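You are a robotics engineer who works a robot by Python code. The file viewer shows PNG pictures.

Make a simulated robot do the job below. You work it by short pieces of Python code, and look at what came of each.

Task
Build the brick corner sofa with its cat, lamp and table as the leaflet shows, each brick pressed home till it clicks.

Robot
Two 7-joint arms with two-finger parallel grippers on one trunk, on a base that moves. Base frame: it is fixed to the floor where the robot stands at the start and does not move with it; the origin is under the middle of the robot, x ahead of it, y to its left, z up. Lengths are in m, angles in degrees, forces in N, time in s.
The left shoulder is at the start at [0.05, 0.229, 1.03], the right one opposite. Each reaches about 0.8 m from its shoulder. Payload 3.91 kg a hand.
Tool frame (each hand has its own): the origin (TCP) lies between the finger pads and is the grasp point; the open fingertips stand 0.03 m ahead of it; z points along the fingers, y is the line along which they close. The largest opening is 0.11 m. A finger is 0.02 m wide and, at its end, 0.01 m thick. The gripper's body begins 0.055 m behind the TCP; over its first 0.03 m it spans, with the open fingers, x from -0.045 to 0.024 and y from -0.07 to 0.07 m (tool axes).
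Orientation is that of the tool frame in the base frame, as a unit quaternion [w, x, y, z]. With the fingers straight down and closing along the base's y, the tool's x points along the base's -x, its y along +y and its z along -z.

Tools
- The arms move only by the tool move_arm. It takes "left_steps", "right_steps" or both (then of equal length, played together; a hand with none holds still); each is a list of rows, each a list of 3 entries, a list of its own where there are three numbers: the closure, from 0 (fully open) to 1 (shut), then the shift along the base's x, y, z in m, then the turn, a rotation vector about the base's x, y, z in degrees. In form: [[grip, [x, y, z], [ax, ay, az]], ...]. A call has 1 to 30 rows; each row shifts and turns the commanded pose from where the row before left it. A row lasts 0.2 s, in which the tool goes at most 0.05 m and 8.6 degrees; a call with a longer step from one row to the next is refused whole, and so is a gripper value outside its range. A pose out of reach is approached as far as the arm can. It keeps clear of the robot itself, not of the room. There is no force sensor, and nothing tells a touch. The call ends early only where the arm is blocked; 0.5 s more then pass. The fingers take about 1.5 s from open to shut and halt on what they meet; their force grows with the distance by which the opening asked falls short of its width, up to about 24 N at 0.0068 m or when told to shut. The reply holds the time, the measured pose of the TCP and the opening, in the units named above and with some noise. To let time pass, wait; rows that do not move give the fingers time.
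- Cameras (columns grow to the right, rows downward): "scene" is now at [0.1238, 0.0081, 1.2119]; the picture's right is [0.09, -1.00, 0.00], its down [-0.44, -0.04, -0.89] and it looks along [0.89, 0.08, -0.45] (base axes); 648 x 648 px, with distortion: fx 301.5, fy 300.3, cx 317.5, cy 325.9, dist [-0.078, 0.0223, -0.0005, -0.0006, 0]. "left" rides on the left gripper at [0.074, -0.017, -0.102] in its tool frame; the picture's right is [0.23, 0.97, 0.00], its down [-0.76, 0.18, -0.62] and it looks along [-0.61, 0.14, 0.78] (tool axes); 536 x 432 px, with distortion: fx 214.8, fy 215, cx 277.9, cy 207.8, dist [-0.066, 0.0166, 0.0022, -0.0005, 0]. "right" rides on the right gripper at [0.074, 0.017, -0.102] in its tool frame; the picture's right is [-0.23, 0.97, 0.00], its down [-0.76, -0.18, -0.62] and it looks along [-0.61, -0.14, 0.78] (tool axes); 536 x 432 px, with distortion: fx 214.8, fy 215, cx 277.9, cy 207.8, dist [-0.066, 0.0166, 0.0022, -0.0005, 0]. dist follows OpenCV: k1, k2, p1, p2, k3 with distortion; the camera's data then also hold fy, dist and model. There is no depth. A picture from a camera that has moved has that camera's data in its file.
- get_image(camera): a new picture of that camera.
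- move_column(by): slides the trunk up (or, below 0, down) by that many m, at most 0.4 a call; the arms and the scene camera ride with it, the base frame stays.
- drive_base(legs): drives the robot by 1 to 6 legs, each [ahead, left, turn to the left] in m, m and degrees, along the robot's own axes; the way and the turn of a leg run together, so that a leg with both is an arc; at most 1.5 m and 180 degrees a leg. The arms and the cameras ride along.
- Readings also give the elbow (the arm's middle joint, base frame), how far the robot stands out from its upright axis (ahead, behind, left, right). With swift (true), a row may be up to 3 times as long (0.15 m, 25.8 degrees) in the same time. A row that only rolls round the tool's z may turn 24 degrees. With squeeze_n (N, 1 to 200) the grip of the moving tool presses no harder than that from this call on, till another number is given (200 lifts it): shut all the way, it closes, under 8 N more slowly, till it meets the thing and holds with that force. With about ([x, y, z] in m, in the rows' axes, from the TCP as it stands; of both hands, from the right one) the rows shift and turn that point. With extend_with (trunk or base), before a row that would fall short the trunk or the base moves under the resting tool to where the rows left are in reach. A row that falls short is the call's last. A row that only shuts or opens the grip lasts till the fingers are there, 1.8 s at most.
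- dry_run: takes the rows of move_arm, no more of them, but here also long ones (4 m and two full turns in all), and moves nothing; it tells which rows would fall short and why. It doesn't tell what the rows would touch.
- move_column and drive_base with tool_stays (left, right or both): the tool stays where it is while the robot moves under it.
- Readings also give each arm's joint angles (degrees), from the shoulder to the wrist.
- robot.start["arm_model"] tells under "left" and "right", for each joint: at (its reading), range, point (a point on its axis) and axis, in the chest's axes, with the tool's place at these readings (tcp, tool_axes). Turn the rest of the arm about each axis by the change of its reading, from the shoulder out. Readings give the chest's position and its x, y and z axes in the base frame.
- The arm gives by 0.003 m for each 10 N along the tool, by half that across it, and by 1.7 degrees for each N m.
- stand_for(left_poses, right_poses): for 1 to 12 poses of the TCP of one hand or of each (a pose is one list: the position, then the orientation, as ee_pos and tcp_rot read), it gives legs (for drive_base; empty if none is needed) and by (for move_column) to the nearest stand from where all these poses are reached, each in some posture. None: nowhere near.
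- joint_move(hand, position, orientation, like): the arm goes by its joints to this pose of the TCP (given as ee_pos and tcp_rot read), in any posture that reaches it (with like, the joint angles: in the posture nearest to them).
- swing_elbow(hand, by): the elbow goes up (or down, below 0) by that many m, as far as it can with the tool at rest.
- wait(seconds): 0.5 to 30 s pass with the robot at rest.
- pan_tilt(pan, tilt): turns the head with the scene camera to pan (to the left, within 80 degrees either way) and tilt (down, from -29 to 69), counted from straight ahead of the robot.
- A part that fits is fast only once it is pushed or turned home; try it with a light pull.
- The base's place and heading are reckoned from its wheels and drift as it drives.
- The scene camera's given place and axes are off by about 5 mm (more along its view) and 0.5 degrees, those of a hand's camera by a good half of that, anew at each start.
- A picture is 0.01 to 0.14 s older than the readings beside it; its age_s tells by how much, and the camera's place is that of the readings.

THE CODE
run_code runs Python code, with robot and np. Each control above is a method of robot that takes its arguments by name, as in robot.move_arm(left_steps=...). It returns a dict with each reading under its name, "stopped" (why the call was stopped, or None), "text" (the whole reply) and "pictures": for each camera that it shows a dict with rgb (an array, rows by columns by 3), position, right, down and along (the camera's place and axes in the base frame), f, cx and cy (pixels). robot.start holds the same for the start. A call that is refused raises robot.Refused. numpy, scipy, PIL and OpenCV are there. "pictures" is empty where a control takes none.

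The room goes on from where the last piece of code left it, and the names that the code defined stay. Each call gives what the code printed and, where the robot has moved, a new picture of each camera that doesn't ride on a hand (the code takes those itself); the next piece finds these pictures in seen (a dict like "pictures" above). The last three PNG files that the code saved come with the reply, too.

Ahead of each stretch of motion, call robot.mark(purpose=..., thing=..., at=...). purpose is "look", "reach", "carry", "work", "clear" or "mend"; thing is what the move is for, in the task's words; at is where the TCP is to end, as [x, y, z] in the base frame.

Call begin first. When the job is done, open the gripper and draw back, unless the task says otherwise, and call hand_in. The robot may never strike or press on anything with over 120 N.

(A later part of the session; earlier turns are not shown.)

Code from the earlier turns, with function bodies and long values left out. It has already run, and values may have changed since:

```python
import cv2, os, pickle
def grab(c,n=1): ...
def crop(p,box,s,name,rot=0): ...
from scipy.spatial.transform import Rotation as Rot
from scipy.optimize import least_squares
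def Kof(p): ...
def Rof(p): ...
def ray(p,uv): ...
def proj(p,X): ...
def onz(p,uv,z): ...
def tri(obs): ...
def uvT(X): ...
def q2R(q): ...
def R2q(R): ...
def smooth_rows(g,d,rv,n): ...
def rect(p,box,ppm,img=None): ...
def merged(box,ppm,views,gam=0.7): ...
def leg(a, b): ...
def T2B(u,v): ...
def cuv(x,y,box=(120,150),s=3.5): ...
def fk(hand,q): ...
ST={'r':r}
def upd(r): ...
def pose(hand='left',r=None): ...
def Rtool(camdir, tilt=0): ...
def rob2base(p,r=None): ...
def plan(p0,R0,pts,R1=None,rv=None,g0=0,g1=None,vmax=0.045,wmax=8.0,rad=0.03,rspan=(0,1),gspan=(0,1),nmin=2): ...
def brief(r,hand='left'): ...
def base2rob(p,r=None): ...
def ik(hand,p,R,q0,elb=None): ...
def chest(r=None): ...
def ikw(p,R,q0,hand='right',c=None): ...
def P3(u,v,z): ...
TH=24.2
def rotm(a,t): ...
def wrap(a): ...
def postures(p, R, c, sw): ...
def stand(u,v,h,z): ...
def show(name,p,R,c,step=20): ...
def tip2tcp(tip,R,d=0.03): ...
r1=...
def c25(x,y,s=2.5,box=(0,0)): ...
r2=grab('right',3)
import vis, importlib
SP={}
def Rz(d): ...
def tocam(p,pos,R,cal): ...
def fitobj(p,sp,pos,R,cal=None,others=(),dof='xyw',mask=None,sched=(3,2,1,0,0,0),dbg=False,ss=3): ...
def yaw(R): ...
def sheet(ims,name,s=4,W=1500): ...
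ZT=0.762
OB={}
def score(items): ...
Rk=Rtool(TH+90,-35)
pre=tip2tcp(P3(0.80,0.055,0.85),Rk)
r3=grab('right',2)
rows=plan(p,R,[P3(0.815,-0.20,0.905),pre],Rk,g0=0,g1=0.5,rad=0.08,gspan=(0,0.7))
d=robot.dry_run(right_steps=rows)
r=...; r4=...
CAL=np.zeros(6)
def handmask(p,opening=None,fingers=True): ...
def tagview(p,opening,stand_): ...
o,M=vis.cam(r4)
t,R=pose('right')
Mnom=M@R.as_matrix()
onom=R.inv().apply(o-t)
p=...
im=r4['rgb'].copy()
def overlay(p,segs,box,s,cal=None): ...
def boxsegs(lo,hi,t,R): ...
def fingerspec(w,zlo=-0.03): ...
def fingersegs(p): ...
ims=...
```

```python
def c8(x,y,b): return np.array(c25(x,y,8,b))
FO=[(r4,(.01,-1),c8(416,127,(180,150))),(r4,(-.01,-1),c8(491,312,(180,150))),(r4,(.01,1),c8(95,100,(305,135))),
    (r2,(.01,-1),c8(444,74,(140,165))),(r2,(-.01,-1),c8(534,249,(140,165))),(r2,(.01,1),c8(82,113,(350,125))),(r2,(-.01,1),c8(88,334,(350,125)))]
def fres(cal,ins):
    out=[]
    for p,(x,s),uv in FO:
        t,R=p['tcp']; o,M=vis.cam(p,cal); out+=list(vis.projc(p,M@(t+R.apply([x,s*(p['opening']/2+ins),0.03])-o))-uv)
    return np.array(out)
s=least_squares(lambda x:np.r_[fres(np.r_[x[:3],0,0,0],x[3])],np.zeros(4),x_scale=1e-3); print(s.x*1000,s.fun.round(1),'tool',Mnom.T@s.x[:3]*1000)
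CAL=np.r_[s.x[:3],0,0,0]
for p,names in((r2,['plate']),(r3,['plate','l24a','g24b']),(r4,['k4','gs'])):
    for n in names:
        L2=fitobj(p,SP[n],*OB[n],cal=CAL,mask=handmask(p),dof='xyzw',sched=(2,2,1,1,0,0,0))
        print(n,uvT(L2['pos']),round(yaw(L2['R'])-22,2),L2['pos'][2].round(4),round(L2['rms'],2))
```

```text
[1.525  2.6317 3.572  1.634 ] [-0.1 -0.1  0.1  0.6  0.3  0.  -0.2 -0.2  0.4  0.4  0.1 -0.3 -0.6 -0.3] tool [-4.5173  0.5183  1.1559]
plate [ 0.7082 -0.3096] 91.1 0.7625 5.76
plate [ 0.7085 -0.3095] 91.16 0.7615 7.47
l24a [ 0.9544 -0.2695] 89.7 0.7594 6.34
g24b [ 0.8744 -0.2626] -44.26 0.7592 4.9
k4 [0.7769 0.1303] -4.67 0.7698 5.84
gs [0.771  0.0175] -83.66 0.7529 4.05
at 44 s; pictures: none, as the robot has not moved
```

```python
ZT=0.761
def setz(o,z=None): 
    p=np.array(o[0],float); p[2]=ZT if z is None else z; return p,o[1]
L=fitobj(r4,SP['k4'],*setz(OB['k4']),cal=CAL,mask=handmask(r4),sched=(3,2,2,1,1,0,0,0)); OB['k4']=(L['pos'],L['R']); print(uvT(L['pos']),yaw(L['R'])-22,L['rms'])
PAIRS=[]; VIEWS=[r1,r2,r3,r4]; STAND=1
def look(n=3):
    p=grab('right',n); PAIRS.append((vis.cam(p),pose('right'))); tagview(p,ST['r']['right_opening'],STAND); VIEWS.append(p); return p
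def mv(rows,check=True,**kw):
    if check:
        d=robot.dry_run(right_steps=rows)
        if 'every row' not in d['text']: raise RuntimeError(d['text'])
    r=upd(robot.move_arm(right_steps=rows,**kw)); ST['g']=rows[-1][0]
    if 'short' in r['text']: print(r['text'].splitlines()[-1])
    return r
Rk=Rtool(yaw(L['R'])+90,-35); fw=Rz(yaw(L['R'])).apply([0,1,0])
tip=L['pos']+fw*0.004+[0,0,0.0095]; tg=tip2tcp(tip,Rk)
p,R=pose('right')
rows=plan(p,R,[tg-0.04*Rk.as_matrix()[:,2],tg],Rk,g0=0.5,vmax=0.03)
r=mv(rows); brief(r,'right'); print(pose('right')[0]-tg,len(rows))
r5=look(); 
L=fitobj(r5,SP['k4'],*OB['k4'],cal=CAL,mask=handmask(r5),dbg=True); print(uvT(L['pos']),yaw(L['R'])-22,L['rms'])
t,R=r5['tcp']; print('in tool',R.inv().apply(L['pos']+[0,0,0.0096]-t))
crop(r5,(100,60,450,280),4,'a.png')
```

```text
[0.7755 0.1334] -4.53423533736008 4.445007548672644
t 45.9 uv [0.7735 0.1195] z 0.7953 camdir 107.6 zax [-0.1761  0.5447 -0.8199] open 0.0551 q [104.7, 100.7, -133.3, 35.0, -90.6, 42.4, 41.4] elb [ 0.8647 -0.2599] 1.0377
[-0.0006 -0.001   0.0002] 7
[0.7745 0.1331] -4.257474678925291 4.311468746909879
in tool [-0.003   0.0006  0.0273]
at 46 s; pictures: scene, a.png
```

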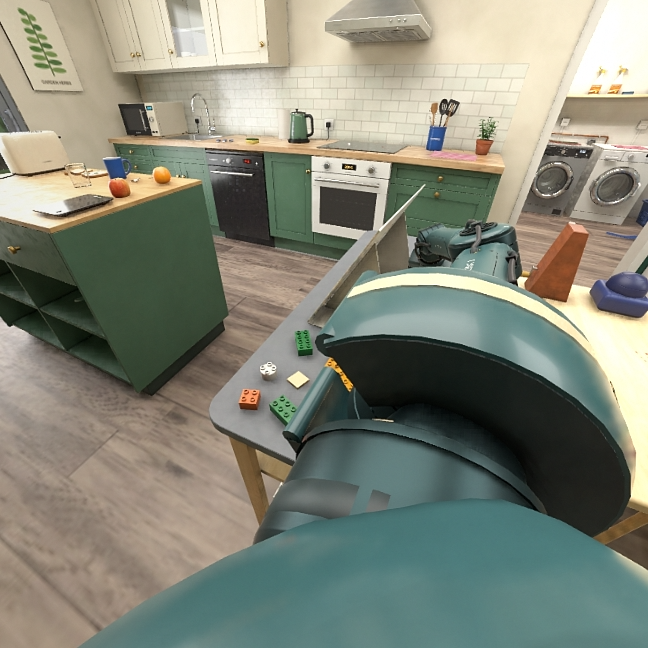

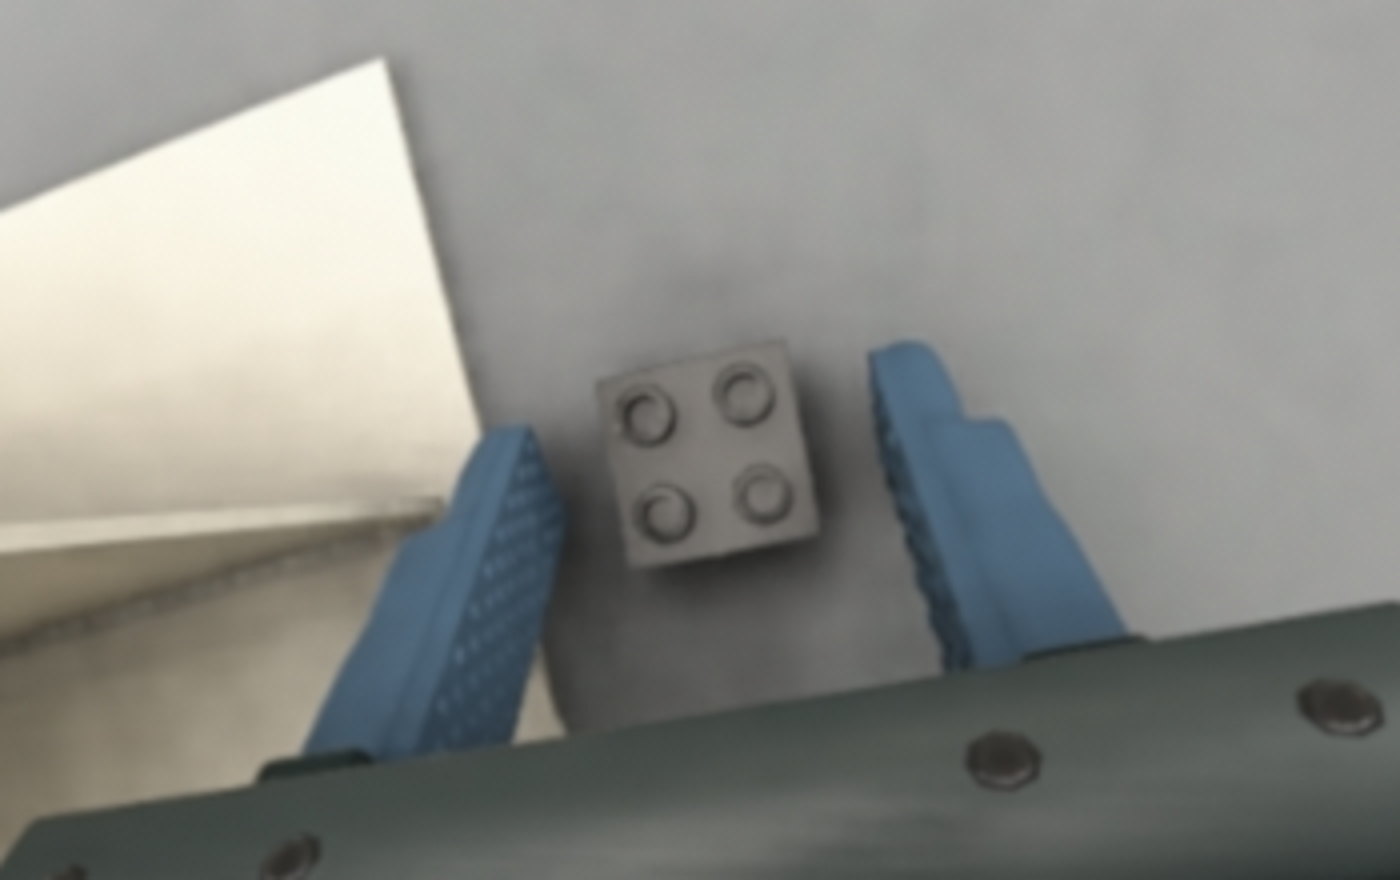

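```python
Z3=[0.,0.,0.]
p,R=pose('right'); hold=(R.inv().apply(L['pos']-p),R.inv()*L['R']); zpick=p[2]
r=mv([[1,Z3,Z3]],check=False); brief(r,'right')
Rd=Rtool(TH+90,-35); bp=P3(0.778,-0.182,ZT); tg=bp-Rd.apply(hold[0])+[0,0,0.0005]
robot.mark(purpose='carry',thing='far black brick',at=list(tg))
p,R=pose('right')
rows=plan(p,R,[p+P3(0.012,-0.02,0.055),tg+P3(0.012,0.0,0.055),tg+[0,0,0.004]],Rd,g0=1,vmax=0.04)
r=mv(rows); brief(r,'right'); print(pose('right')[0]-tg,len(rows))
r6=look(); crop(r6,(0,0,536,300),2.5,'a.png')
```

```text
t 46.6 uv [0.7734 0.1196] z 0.7955 camdir 107.57 zax [-0.1775  0.5456 -0.819 ] open 0.0306 q [104.7, 100.7, -133.4, 34.9, -90.5, 42.4, 41.4] elb [ 0.8647 -0.2599] 1.0377
t 49.4 uv [ 0.778  -0.1944] z 0.7987 camdir 113.89 zax [-0.2323  0.5246 -0.8191] open 0.0305 q [80.9, 138.2, -112.8, 130.8, -143.2, 66.0, 101.9] elb [ 1.0479 -0.338 ] 1.0891
[-0.0008  0.001   0.0029] 12
at 49 s; pictures: scene, a.png
```

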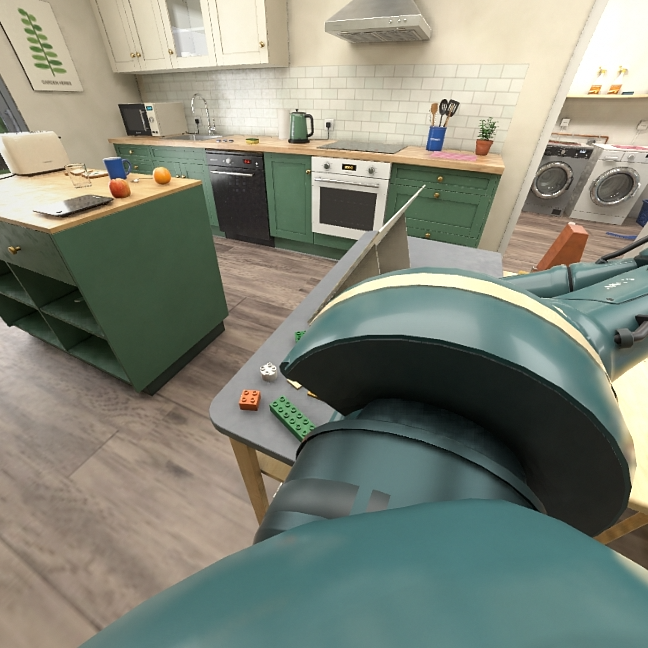

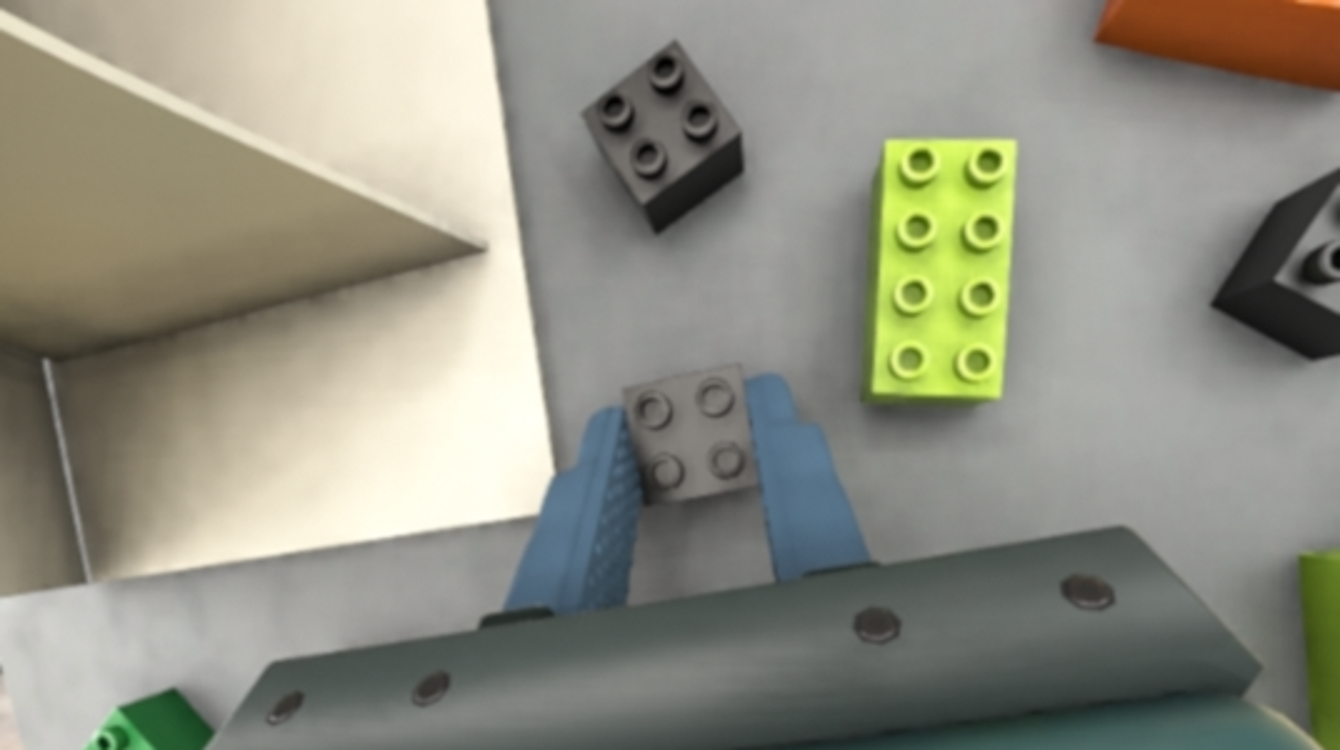

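```python
def G_(w): return float(1-w/0.11)
r=mv([[1,[0,0,-0.003],Z3],[G_(0.044),Z3,Z3]],check=False); brief(r,'right')
p,R=pose('right'); OB['k4']=(np.r_[(p+R.apply(hold[0]))[:2],ZT],Rz(yaw(R*hold[1])))
L=fitobj(r4,SP['gs'],*setz(OB['gs']),cal=CAL,mask=handmask(r4),sched=(3,2,2,1,1,0,0,0)); OB['gs']=(L['pos'],L['R']); print(uvT(L['pos']),yaw(L['R'])-22,L['rms'])
Rg=Rtool(yaw(L['R'])+90,8); tip=L['pos']+L['R'].apply([0,0.003,0.005]); tg=tip2tcp(tip,Rg)
robot.mark(purpose='reach',thing='green slope',at=list(tg))
rows=plan(p,R,[p+P3(0.005,0,0.07),P3(0.81,-0.07,0.87),tg-0.045*Rg.as_matrix()[:,2]],Rg,g0=G_(0.044),g1=G_(0.052),rspan=(0.2,1),gspan=(0.3,0.8),rad=0.04)
r=mv(rows); brief(r,'right'); print(len(rows))
r7=look(); crop(r7,(0,0,536,300),2.5,'a.png')
L=fitobj(r7,SP['gs'],*OB['gs'],cal=CAL,mask=handmask(r7),sched=(3,2,2,1,1,0,0,0)); print(uvT(L['pos']),yaw(L['R'])-22,L['rms'])
```

```text
t 50.1 uv [ 0.7766 -0.1949] z 0.7964 camdir 113.96 zax [-0.2325  0.5241 -0.8193] open 0.0445 q [81.0, 138.1, -113.4, 130.5, -143.6, 65.7, 102.1] elb [ 1.045 -0.338] 1.0889
[0.7725 0.0181] -83.44182200856174 3.8185704183013196
t 53.9 uv [0.7868 0.0198] z 0.8411 camdir 28.66 zax [-0.1177 -0.063  -0.991 ] open 0.0522 q [93.5, 107.9, -99.8, 37.1, -78.0, 83.3, 103.9] elb [ 0.9033 -0.2631] 1.0533
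15
[0.7723 0.0177] -83.38366978116903 3.9816151772784187
at 54 s; pictures: scene, a.png
```

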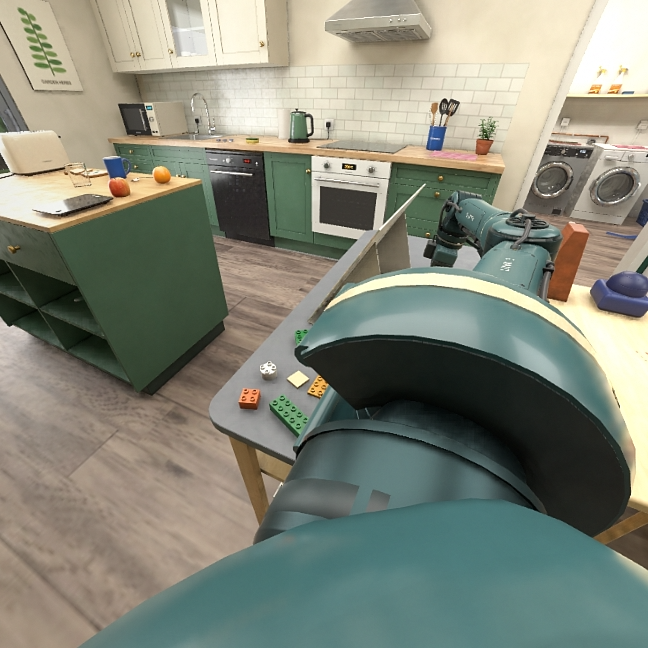

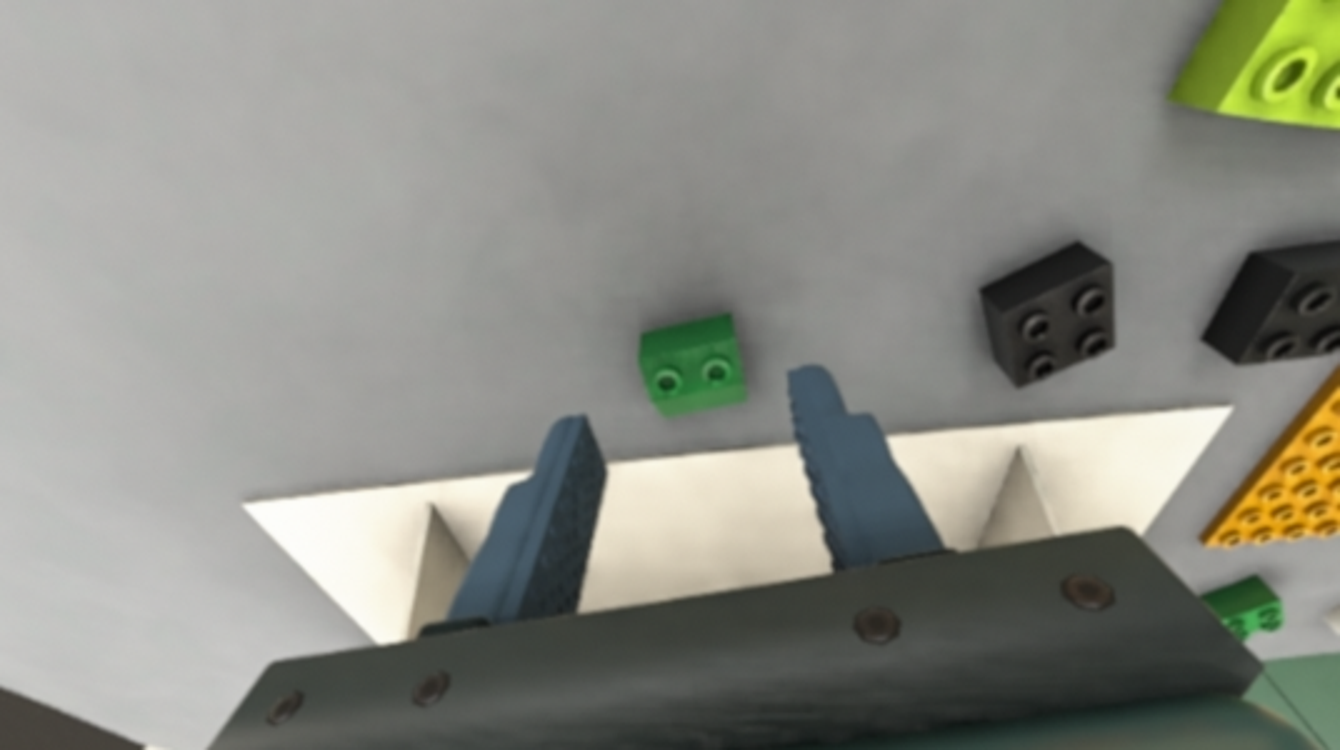

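```python
OB['gs']=(L['pos'],L['R'])
Rg=Rtool(yaw(L['R'])+90,8); tip=L['pos']+L['R'].apply([0,0.003,0.006]); tg=tip2tcp(tip,Rg)
p,R=pose('right')
r=mv(plan(p,R,[tg],Rg,g0=G_(0.052),vmax=0.025)); print(pose('right')[0]-tg)
r8=look(); L=fitobj(r8,SP['gs'],*OB['gs'],cal=CAL,mask=handmask(r8)); t,R=r8['tcp']; print(uvT(L['pos']),yaw(L['R'])-22,L['rms'],'in tool',R.inv().apply(L['pos']-t))
crop(r8,(100,60,450,280),3,'a.png')
assert abs(R.inv().apply(L['pos']-t)[1])<0.004
r=mv([[1,Z3,Z3]],check=False); brief(r,'right')
p,R=pose('right'); hold=(R.inv().apply(L['pos']-p),R.inv()*L['R'])
Rd=Rtool(22+20,8); tg=P3(0.803,-0.352,ZT)-Rd.apply(hold[0])
robot.mark(purpose='carry',thing='green slope',at=list(tg))
r=mv(plan(p,R,[p+P3(0.015,0,0.055),P3(0.83,-0.13,0.865)],Rd,g0=1)); brief(r,'right')
r9=look(); crop(r9,(0,0,536,300),2.5,'b.png')
```

```text
[ 0.0001  0.     -0.0005]
[0.7724 0.0177] -84.09124892806918 3.56865245181437 in tool [-0.0014 -0.0007  0.0358]
t 55.5 uv [0.7793 0.0185] z 0.7962 camdir 28.66 zax [-0.1249 -0.0669 -0.9899] open 0.0305 q [106.2, 106.4, -117.2, 34.2, -74.8, 77.9, 102.3] elb [ 0.8876 -0.2626] 1.0326
t 57.5 uv [ 0.8302 -0.1312] z 0.8666 camdir 42.2 zax [-0.1035 -0.0977 -0.9898] open 0.0305 q [89.8, 140.4, -91.4, 93.7, -82.5, 85.1, 114.8] elb [ 1.056  -0.3474] 1.0629
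at 57 s; pictures: scene, a.png, b.png
```

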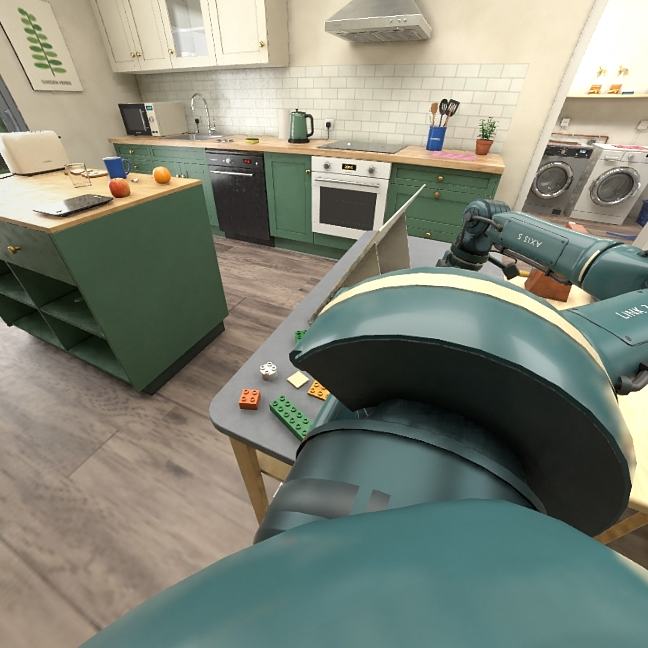

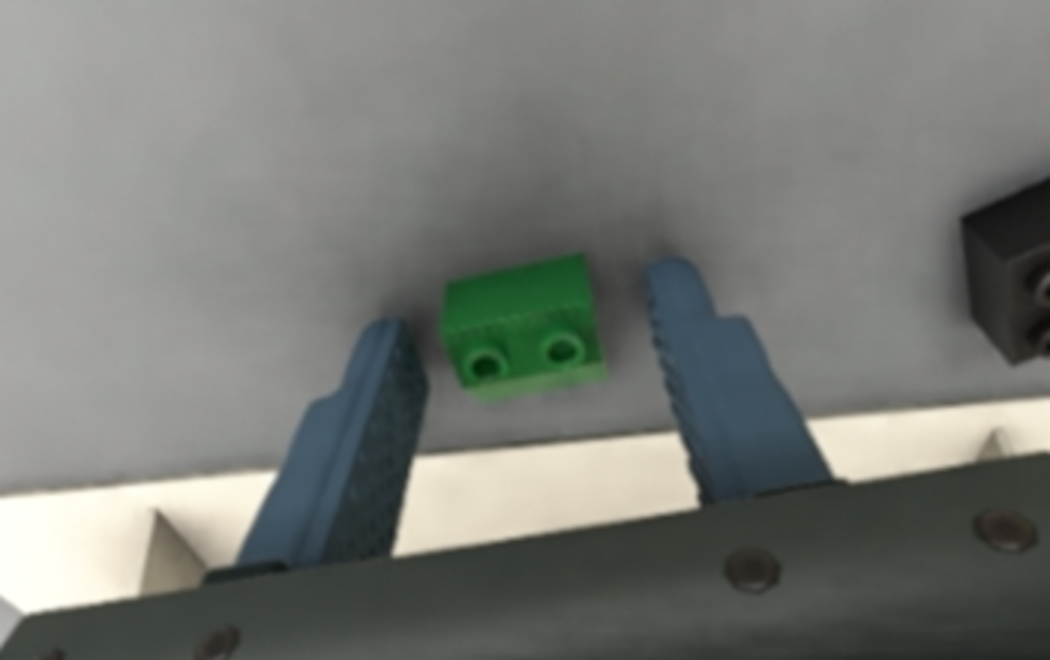

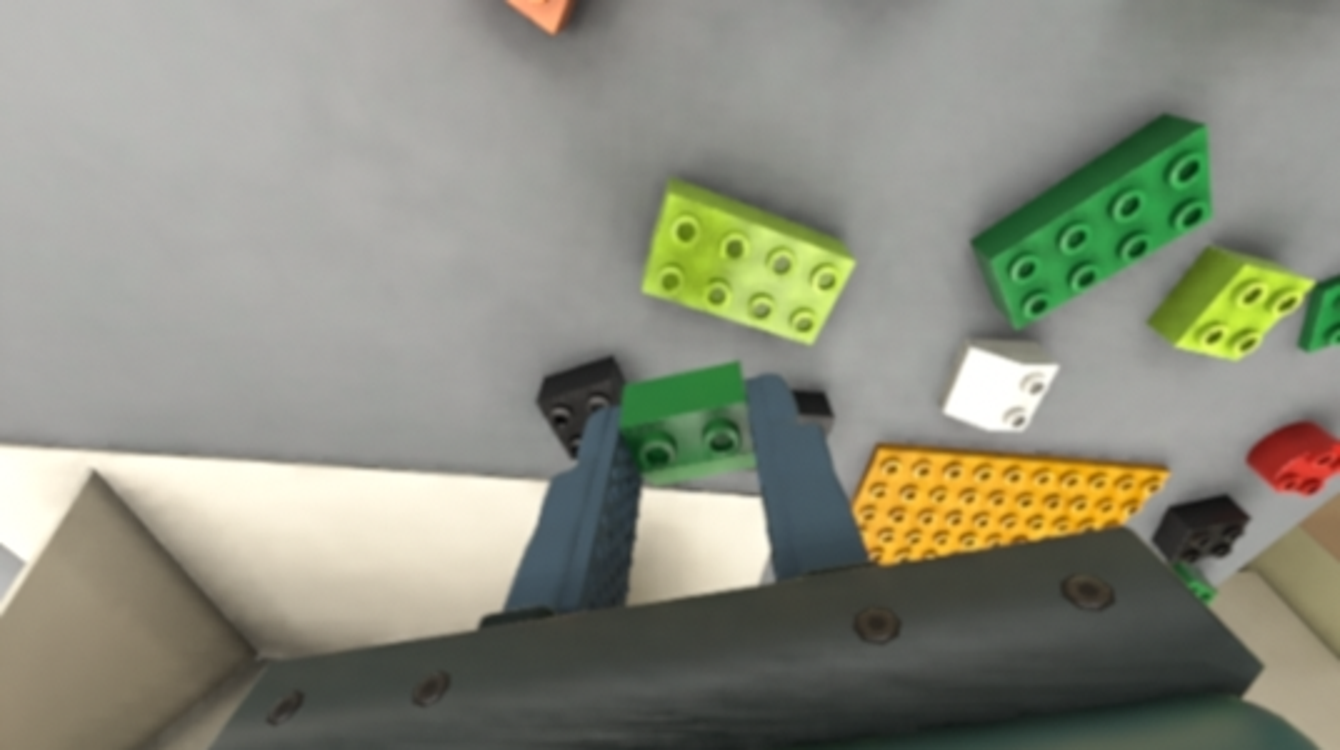

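```python
x,y,h=ST['r']['robot x, y, heading']; h%=360
lg=leg((x,y,h),(*T2B(0.73,-0.815),22+123)); print(lg)
r=upd(robot.drive_base(legs=[lg],tool_stays='right')); print(r['text']); brief(r,'right'); print(uvT(np.array(r['robot x, y, heading'])))
if not r['stopped']:
    r=upd(robot.move_column(by=0.09,tool_stays='right')); brief(r,'right')
    r=upd(robot.pan_tilt(pan=-30,tilt=45)); print(r['text'])
```

```text
[0.14330554127382603, 0.09845454440376841, -59.0]
clock: 66.1
left_ee_pos: [0.6121, -0.7298, 0.7205]
left_tcp_rot: [0.001, -0.538, 0.843, 0.002]
left_opening: 0.0549
left_joint angles: [78.8, 115.6, -121.8, 135.6, 60.7, -57.9, -53.0]
left_elbow: [0.7472, -0.9432, 1.0774]
right_ee_pos: [0.8183, 0.191, 0.8651]
right_tcp_rot: [0.026, 0.933, 0.354, -0.065]
right_opening: 0.0305
right_joint angles: [89.2, 62.1, -90.6, 67.8, -82.1, 86.2, 108.9]
right_elbow: [1.0905, 0.0456, 1.0611]
trunk travel left (down, up): [-0.284, 0.219]
robot x, y, heading: [0.9836, -0.4814, 145.5]
stands out: [0.577, 0.295, 0.582, 0.567]
chest position: [0.9826, -0.4817, 1.0644]
chest axes: [[-0.8207, 0.5714, 0.0001], [-0.5714, -0.8207, 0.0001], [0.0001, 0.0001, 1.0]]
head pan, tilt: [-64.9, 38.0]
t 66.1 uv [ 0.8303 -0.1294] z 0.8651 camdir 41.55 zax [-0.1028 -0.0945 -0.9902] open 0.0305 q [89.2, 62.1, -90.6, 67.8, -82.1, 86.2, 108.9] elb [ 1.0282 -0.3662] 1.0611
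[ 0.7316 -0.8148]
t 68.1 uv [ 0.8308 -0.1295] z 0.8657 camdir 41.55 zax [-0.1028 -0.0945 -0.9902] open 0.0305 q [80.1, 59.8, -93.7, 64.3, -81.2, 74.7, 106.1] elb [ 1.0209 -0.3656] 1.1241
clock: 69.5
left_ee_pos: [0.6109, -0.7295, 0.8091]
left_tcp_rot: [0.001, -0.538, 0.843, 0.002]
left_opening: 0.0549
left_joint angles: [78.0, 115.6, -121.0, 135.7, 60.9, -57.8, -52.9]
left_elbow: [0.7452, -0.9434, 1.1669]
right_ee_pos: [0.8183, 0.1919, 0.8662]
right_tcp_rot: [0.026, 0.933, 0.354, -0.065]
right_opening: 0.0305
right_joint angles: [80.2, 59.8, -93.6, 64.3, -81.2, 74.7, 106.2]
right_elbow: [1.0801, 0.0443, 1.1217]
trunk travel left (down, up): [-0.374, 0.129]
robot x, y, heading: [0.9835, -0.4814, 145.5]
stands out: [0.577, 0.295, 0.582, 0.567]
chest position: [0.9834, -0.4812, 1.1527]
chest axes: [[-0.8207, 0.5713, 0.0], [-0.5713, -0.8207, 0.0], [0.0, 0.0, 1.0]]
head pan, tilt: [-30.0, 44.9]
at 70 s; pictures: scene
```

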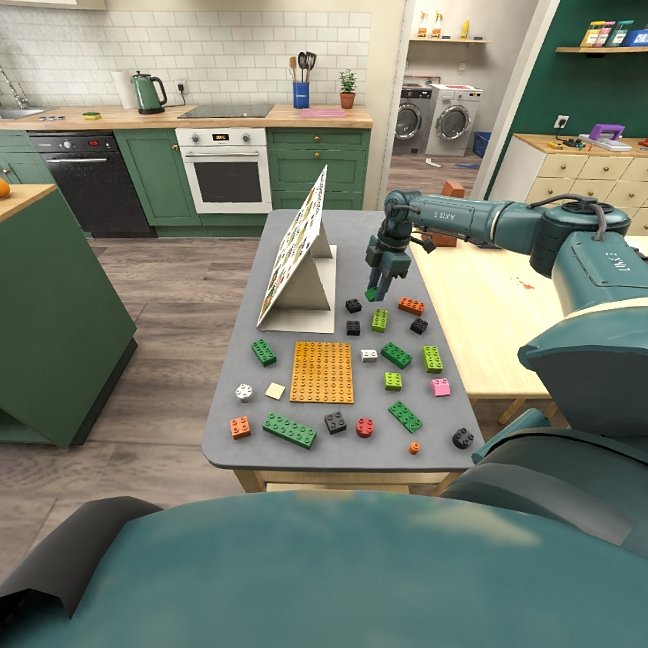

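```python
MEAS=[]
def visible(p,sp,pos,R,mask,cal):
    Rc,tc=tocam(p,pos,R,cal); lo,hi=vis.pbox(vis.prims(sp)[0])
    g=np.array([[x,y,hi[2]] for x in np.linspace(lo[0],hi[0],5) for y in np.linspace(lo[1],hi[1],5)])@Rc.T+tc
    if g[:,2].min()<0.04: return 0,None
    uv=np.round(vis.projc(p,g)).astype(int); ok=(uv[:,0]>2)&(uv[:,0]<533)&(uv[:,1]>2)&(uv[:,1]<429)
    return mask[uv[ok,1],uv[ok,0]].sum()/25,vis.roi_of(p,sp,Rc,tc,5)
def nearobjs(p,n,ob,mask,cal):
    _,a=visible(p,SP[n],*ob[n],mask,cal); out=[]
    for m in ob:
        if m==n: continue
        v,b=visible(p,SP[m],*ob[m],np.ones_like(mask),cal)
        if v>0 and b[0]<a[2] and b[2]>a[0] and b[1]<a[3] and b[3]>a[1]: out.append((SP[m],*ob[m]))
    return out
def addmeas(p,key,L,big=False):
    Hh=L['H']+np.diag([1e4]*3+[10]*3); d0=np.linalg.solve(Hh,L['g']); D=np.linalg.norm(L['tc']); e=L['tc']/D; zc=L['Rc'][:,2]
    F=np.zeros((6,6)); F[:3,:3]=np.eye(3)*(0.0006*D)**2+np.outer(e,e)*((0.002 if big else 0.012)*D)**2
    F[3:,3:]=np.eye(3)*np.radians(0.1 if big else 2)**2-np.outer(zc,zc)*(np.radians(0.1 if big else 2)**2-np.radians(0.05 if big else 0.25)**2)
    MEAS.append(dict(p=p,key=key,Rc=L['Rc'],tc=L['tc'],d0=d0,W=np.linalg.cholesky(np.linalg.inv(np.linalg.inv(Hh)+F)).T))
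def measure(p,ob,names=None,held=None,minvis=0.75,sched=(2,1,1,0,0,0),ver=None,pr=True,update=True,add=True):
    mask=handmask(p); ims=[]; ob2=dict(ob)
    if held is not None:
        t,R=p['tcp']; ob2[held[0]]=(t+R.apply(held[1]),R*held[2])
    for n in (names or list(ob)):
        if held is not None and n==held[0]: continue
        v,_=visible(p,SP[n],*ob[n],mask,CAL)
        if v<(0.3 if n=='plate' else minvis): continue
        L=fitobj(p,SP[n],*ob[n],cal=CAL,others=nearobjs(p,n,ob2,mask,CAL),mask=mask,sched=sched,dbg=True,ss=2 if n=='plate' else 3)
        if L is None: continue
        d=uvT(L['pos']-ob[n][0])*1000
        if pr: print(f"  {n:5s} {uvT(L['pos'])} yaw {yaw(L['R'])-22:7.2f} d {d.round(2)} {wrap(yaw(L['R'])-yaw(ob[n][1])):.2f} rms {L['rms']:.1f} vis {v:.2f}")
        if update: ob[n]=(L['pos'],L['R']); ob2[n]=ob[n]
        if add: addmeas(p,(n,p['stand'],VER.get(n,0)),L,big=n=='plate')
        ims.append(L['img'])
    return ims
VER={}
for n,uv,a in(('k3',(660,120),25),('l24b',(945,262),80)):
    X=onz(r6,c25(*uv),ZT+0.0192); X[2]=ZT; X+=P3(0,-0.004,0); OB[n]=(X,Rz(22+a))
for n in OB:
    if n not in('k4','gs','k3','l24b'): OB[n]=(np.r_[(OB[n][0]+P3(0.001,-0.0043,0))[:2],ZT],OB[n][1])
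k4new=OB['k4']; gsold=OB.pop('gs')
ob={k:v for k,v in OB.items() if k!='k4'}
for p in (r2,r3): print('view'); measure(p,ob,sched=(2,1,0,0,0))
print('r6'); measure(r6,ob,names=['k3','l24b'],sched=(4,4,3,3,2,1,0,0,0))
ob['gs']=gsold; ob['k4']=(P3(0.775,0.133,ZT),Rz(22-4.4))
for p in (r4,r5): print('view'); measure(p,ob,names=['k4','gs'])
VER['k4']=1; ob['k4']=k4new
for p in (r7,r8): print('view'); measure(p,ob,names=['k3','gs','k4'])
ob.pop('gs'); print('r9'); ims=measure(r9,ob,held=('gs',*hold)); sheet(ims,'a.png',2)
OB=ob
```

```text
view
  l24a  [ 0.9539 -0.2692] yaw   89.63 d [-0.4  -0.16] 0.01 rms 5.6 vis 1.00
  g24b  [ 0.8741 -0.2625] yaw  -43.96 d [-0.41 -0.15] -0.02 rms 4.7 vis 1.00
  l22   [ 0.8573 -0.3352] yaw   -3.21 d [-0.29 -0.16] 0.03 rms 6.8 vis 1.00
  pink  [ 0.9567 -0.345 ] yaw   10.25 d [-0.39 -0.12] 0.26 rms 6.0 vis 1.00
  g24a  [ 0.5728 -0.2722] yaw  -53.16 d [-0.3  -0.14] 0.01 rms 5.4 vis 1.00
  g26   [ 0.6536 -0.455 ] yaw  -20.72 d [-0.27 -0.08] 0.05 rms 5.1 vis 1.00
  k1    [ 0.7378 -0.4345] yaw   25.05 d [-0.2  -0.02] -0.19 rms 8.0 vis 1.00
  rr    [ 0.7929 -0.442 ] yaw   -8.24 d [-0.33 -0.07] 0.02 rms 8.1 vis 1.00
  ws    [ 0.8119 -0.2628] yaw -174.78 d [-0.4  -0.18] -0.02 rms 5.0 vis 1.00
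  tile  [ 0.6124 -0.3699] yaw  -17.61 d [0.33 0.17] -0.11 rms 5.2 vis 1.00
  plate [ 0.708  -0.3099] yaw   91.09 d [-0.65 -0.34] -0.07 rms 5.9 vis 1.00
view
  l24a  [ 0.9531 -0.2691] yaw   89.75 d [-0.75  0.1 ] 0.11 rms 6.4 vis 1.00
  g24b  [ 0.8736 -0.2623] yaw  -44.25 d [-0.44  0.22] -0.29 rms 5.0 vis 1.00
  pink  [ 0.9562 -0.3447] yaw    9.83 d [-0.56  0.28] -0.42 rms 5.5 vis 1.00
  g24a  [ 0.5736 -0.2719] yaw  -53.28 d [0.8  0.26] -0.11 rms 6.4 vis 1.00
  ws    [ 0.8117 -0.2626] yaw -174.86 d [-0.18  0.19] -0.08 rms 3.0 vis 1.00
  plate [ 0.7083 -0.3097] yaw   91.17 d [0.39 0.19] 0.08 rms 7.6 vis 0.96
r6
  k3    [ 0.7812 -0.0981] yaw   24.41 d [ 0.39 -1.86] -0.59 rms 7.2 vis 1.00
  l24b  [ 0.8467 -0.1505] yaw   78.45 d [-1.26 -1.46] -1.55 rms 8.2 vis 1.00
view
  k4    [0.7755 0.1334] yaw   -4.54 d [0.5  0.37] -0.14 rms 4.5 vis 1.00
  gs    [0.7724 0.018 ] yaw  -83.45 d [0.19 0.39] -0.07 rms 3.8 vis 0.92
view
  k4    [0.7745 0.1331] yaw   -4.26 d [-0.96 -0.28] 0.28 rms 4.3 vis 1.00
view
  k3    [ 0.7815 -0.0988] yaw   24.55 d [ 0.27 -0.71] 0.14 rms 4.3 vis 1.00
  gs    [0.7723 0.0177] yaw  -83.40 d [-0.17 -0.39] 0.06 rms 4.0 vis 1.00
view
  k3    [ 0.7816 -0.099 ] yaw   24.60 d [ 0.11 -0.18] 0.05 rms 4.3 vis 1.00
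  gs    [0.7725 0.0177] yaw  -84.12 d [0.18 0.03] -0.73 rms 3.6 vis 1.00
r9
  g24b  [ 0.8758 -0.2641] yaw  -44.33 d [ 2.18 -1.81] -0.08 rms 6.1 vis 1.00
  l22   [ 0.8597 -0.3365] yaw   -3.13 d [ 2.35 -1.29] 0.08 rms 8.2 vis 1.00
  k1    [ 0.7402 -0.4357] yaw   25.69 d [ 2.49 -1.14] 0.64 rms 6.2 vis 0.84
  rr    [ 0.7959 -0.4428] yaw   -6.43 d [ 2.98 -0.84] 1.82 rms 8.6 vis 0.80
  ws    [ 0.8135 -0.2647] yaw -172.41 d [ 1.73 -2.15] 2.45 rms 5.9 vis 1.00
  plate [ 0.71  -0.312] yaw   91.30 d [ 1.65 -2.35] 0.13 rms 6.4 vis 0.32
  l24b  [ 0.8485 -0.1519] yaw   78.28 d [ 1.78 -1.37] -0.17 rms 9.1 vis 1.00
at 70 s; pictures: a.png
```

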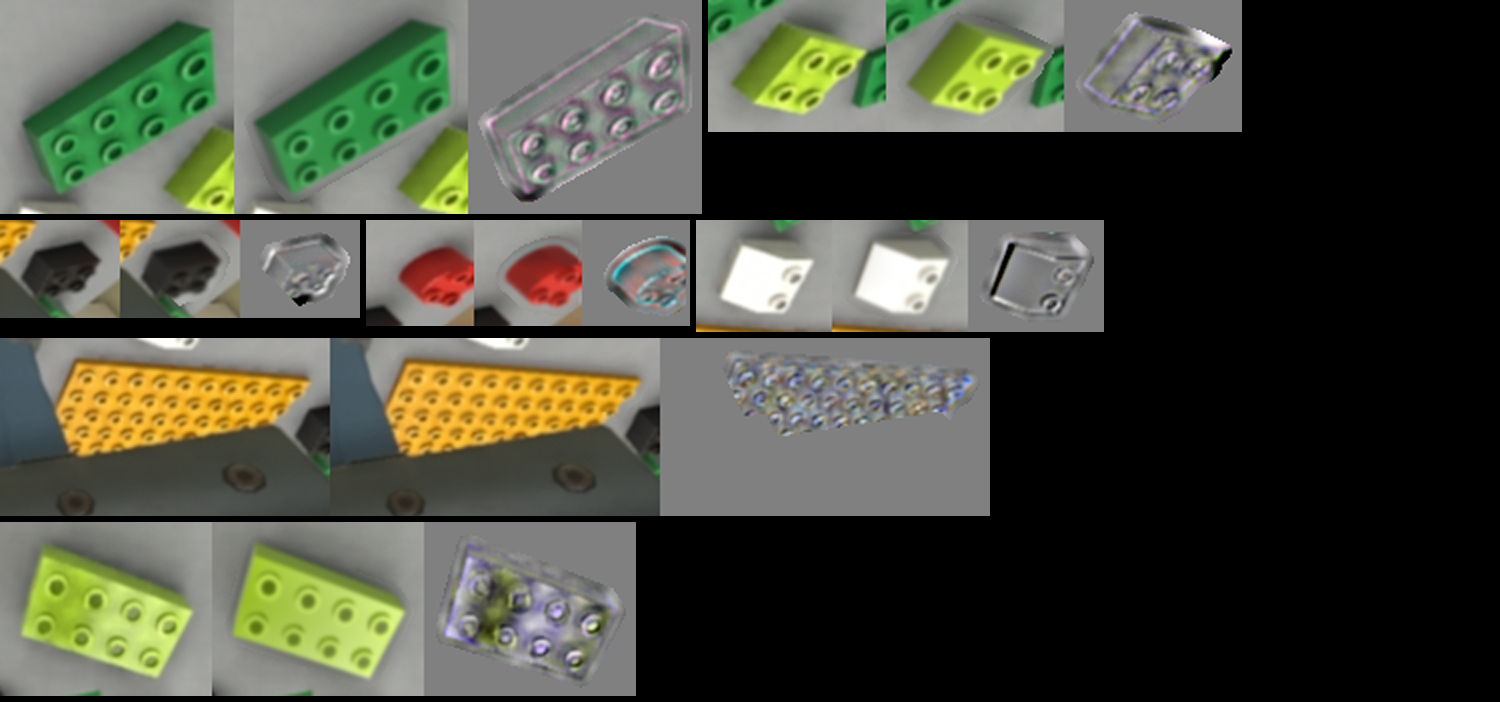

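```python
def BA(meas=None,pn=0.0004,rn=0.05,pr=True,fixcal=False):
    meas=meas or MEAS
    keys=list(dict.fromkeys(m['key'] for m in meas)); views=list({id(m['p']):m['p'] for m in meas}.values()); vi={id(p):i for i,p in enumerate(views)}
    x0=list(CAL*[1e3,1e3,1e3,57.3,57.3,57.3])+[ZT*1e3,0.]
    for k in keys:
        m=[m for m in meas if m['key']==k][0]; o,M=vis.cam(m['p'],CAL); P=o+M.T@m['tc']; x0+=[P[0]*1e3,P[1]*1e3,yaw(Rot.from_matrix(M.T@m['Rc']))]
    nk=8+3*len(keys); x0=np.r_[x0,np.zeros(6*len(views))]; sc=np.array([1e-3]*3+[1/57.3]*3)
    base=[vis.cam(p) for p in views]; KI=np.array([keys.index(m['key']) for m in meas]); VI=np.array([vi[id(m['p'])] for m in meas])
    O0=np.array([b[0] for b in base]); M0=np.array([b[1] for b in base]); RC=np.array([m['Rc'] for m in meas]); TC=np.array([m['tc'] for m in meas]); D0=np.array([m['d0'] for m in meas]); WW=np.array([m['W'] for m in meas])
    isP=np.array([k[0]=='plate' for k in keys])
    def f(x,split=False):
        cal=x[:6]*sc; V_=x[nk:].reshape(-1,6)*sc; K_=x[8:nk].reshape(-1,3)
        O=O0+np.einsum('vji,j->vi',M0,cal[:3])+V_[:,:3]; M=Rot.from_rotvec(cal[3:]).as_matrix().T@M0@Rot.from_rotvec(V_[:,3:]).as_matrix()
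        P=np.c_[K_[:,:2]*1e-3,(x[6]+isP*x[7])*1e-3]; Rk_=Rot.from_euler('z',K_[:,2:3],degrees=True).as_matrix()
        dt=np.einsum('mij,mj->mi',M[VI],P[KI]-O[VI])-TC; dw=Rot.from_matrix(M[VI]@Rk_[KI]@RC.transpose(0,2,1)).as_rotvec()
        e=np.einsum('mij,mj->mi',WW,np.c_[dt,dw]-D0)
        if split: return e,V_
        return np.r_[e.ravel(),(V_/([pn]*3+[np.radians(rn)]*3)).ravel(),x[:3]/4,x[3:6]/0.35,x[7]/1.5,fres(cal,0.0016)/1.5]
    s=least_squares(f,x0,loss='soft_l1',f_scale=2); x=s.x; sd=np.sqrt(np.diag(np.linalg.inv(s.jac.T@s.jac))); e,V_=f(x,True)
    if pr:
        print('cal',x[:8].round(2),'sd',sd[:8].round(2),'tool',(Mnom.T@x[:3]).round(2),'chi',np.sqrt((e**2).mean()).round(2))
        for p,v in zip(views,V_): print('   view',[id(a) for a in VIEWS].index(id(p))+1,(v/sc).round(2))
    return x[:6]*sc,x[6]*1e-3,x[7]*1e-3,{k:(np.r_[x[8+3*i:10+3*i]*1e-3,x[6]*1e-3],Rz(x[10+3*i])) for i,k in enumerate(keys)}
res=BA()
STAND=2
r10=look(); sc2=grab('scene',3)
ims=measure(r10,dict(OB),held=('gs',*hold),sched=(5,5,4,4,3,2,1,0,0,0),add=False)
crop(r10,(0,0,536,300),2.5,'a.png')
for (o,M),(t,R) in PAIRS: print(R.inv().apply(o-t)*1000,Rot.from_matrix(Mnom.T@M@R.as_matrix()).as_rotvec(degrees=True))
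```

```text
cal [  0.7    2.22   4.38  -0.24   0.17  -0.02 760.19   1.12] sd [0.4  0.4  0.7  0.09 0.1  0.07 0.77 0.4 ] tool [-4.51 -0.33  2.05] chi 0.79
   view 2 [ 0.06  0.09 -0.19  0.01  0.02 -0.02]
   view 3 [ 0.14 -0.3   0.56  0.03  0.02 -0.02]
   view 6 [ 0.37 -0.32 -0.07  0.02  0.02  0.  ]
   view 4 [-0.72  0.14  0.27 -0.01 -0.04 -0.01]
   view 5 [ 0.45 -0.04 -0.02  0.    0.02  0.  ]
   view 7 [ 0.24  0.24 -0.04 -0.02  0.01 -0.  ]
   view 8 [-0.01  0.21 -0.24 -0.02  0.    0.  ]
   view 9 [-0.91 -0.04 -0.17 -0.01  0.    0.05]
  g24b  [ 0.8759 -0.2646] yaw  -44.72 d [ 0.09 -0.48] -0.39 rms 5.4 vis 1.00
  l22   [ 0.859  -0.3377] yaw   -3.62 d [-0.74 -1.25] -0.50 rms 7.3 vis 1.00
  k1    [ 0.7375 -0.4375] yaw   24.92 d [-2.72 -1.84] -0.77 rms 5.5 vis 0.96
  ws    [ 0.8128 -0.2649] yaw -172.72 d [-0.66 -0.21] -0.31 rms 5.6 vis 1.00
  plate [ 0.7086 -0.3115] yaw   90.92 d [-1.38  0.48] -0.38 rms 7.2 vis 0.36
  l24b  [ 0.8491 -0.151 ] yaw   77.86 d [0.67 0.86] -0.41 rms 8.8 vis 1.00
[  73.6764   16.223  -102.2834] [ 0.1213  0.0254 -0.1571]
[  73.0941   16.4677 -104.1016] [-0.016   0.0161 -0.116 ]
[  73.5999   16.9715 -103.2731] [ 0.1286  0.0915 -0.1214]
[  72.9484   17.0159 -103.096 ] [ 0.2356 -0.0223 -0.0775]
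[  74.5311   19.1278 -102.3946] [-0.0158 -0.0083 -0.095 ]
[  74.2047   18.0467 -103.427 ] [ 0.2025  0.1436 -0.1616]
at 70 s; pictures: a.png
```

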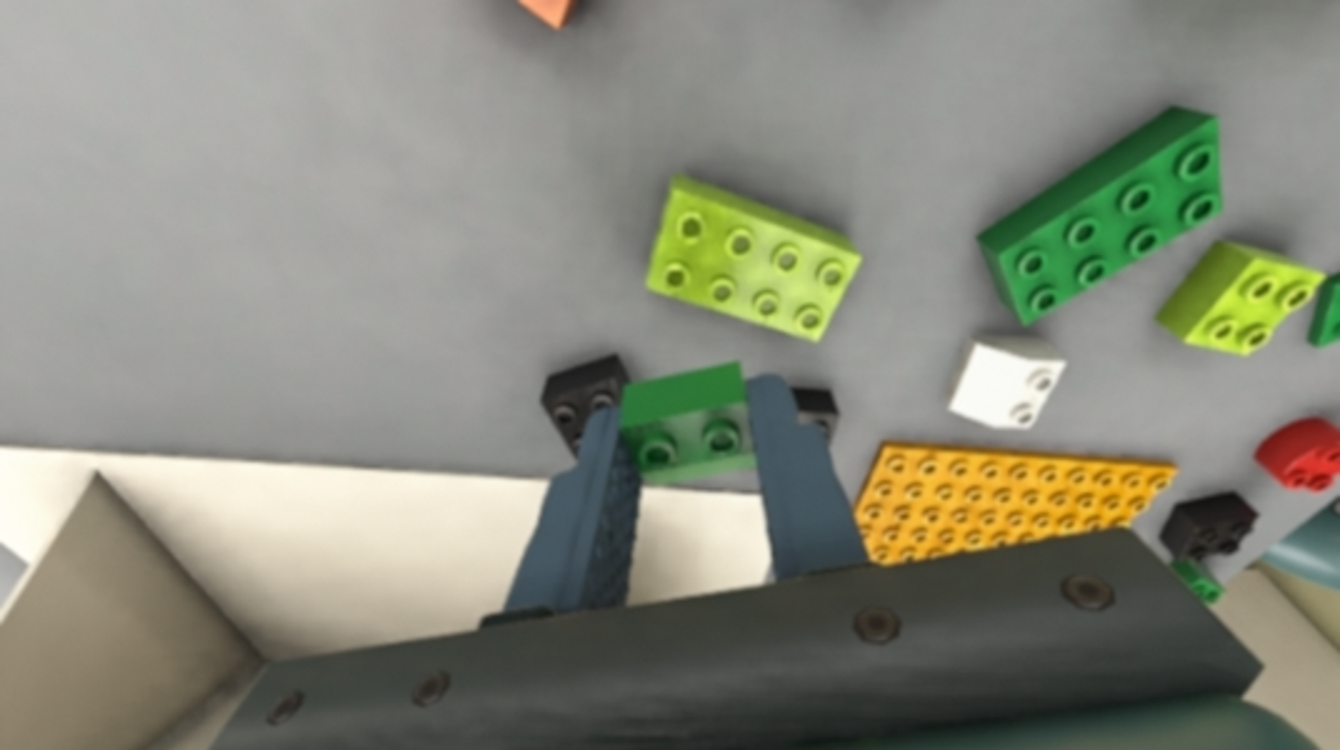

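```python
CAL,ZT,dP,_=res; SP['plate']['h']=0.0064; ZT=0.760
OB={k:setz(v) for k,v in OB.items()}
p,R=pose('right'); Rd=Rtool(22+20,8); tg=P3(0.803,-0.354,0.761)-Rd.apply(hold[0])
r=mv(plan(p,R,[tg+[0,0,0.06],tg+[0,0,0.004]],Rd,g0=1,vmax=0.04)); brief(r,'right'); print((pose('right')[0]-tg)*1000)
for i in range(4):
    q=look(1); L=fitobj(q,SP['l22'],*OB['l22'],cal=CAL,mask=handmask(q))
    print(ST['r']['clock'],(pose('right')[0]-tg)*1000,(q['tcp'][0]-tg)*1000,np.array(ST['r']['chest position']),q['age_s'],None if L is None else uvT(L['pos'])*1000)
    if i<3: upd(robot.wait(seconds=0.5))
crop(q,(0,0,536,300),2.5,'a.png')
```

```text
t 71.8 uv [ 0.8091 -0.3532] z 0.7995 camdir 42.06 zax [-0.1013 -0.0924 -0.9906] open 0.0305 q [68.7, 76.3, -99.4, 117.6, -105.0, 59.3, 146.9] elb [ 1.1003 -0.4157] 1.1151
[ 0.3372 -1.6281  3.2826]
71.8 [ 0.3372 -1.6281  3.2826] [ 0.4454 -1.8781  2.9806] [ 0.9834 -0.4812  1.1527] 0.036 [ 858.2986 -336.8028]
72.3 [ 0.4372 -1.7281  3.2826] [ 0.5041 -2.0106  2.9481] [ 0.9834 -0.4812  1.1527] 0.044 [ 858.1362 -336.6961]
72.8 [ 0.4372 -1.6281  3.3826] [ 0.4909 -1.8867  3.0472] [ 0.9834 -0.4812  1.1527] 0.019 [ 858.1273 -336.673 ]
73.3 [ 0.4372 -1.6281  3.3826] [ 0.4898 -1.8848  3.0471] [ 0.9834 -0.4812  1.1527] 0.027 [ 858.1259 -336.6758]
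at 73 s; pictures: scene, a.png
```

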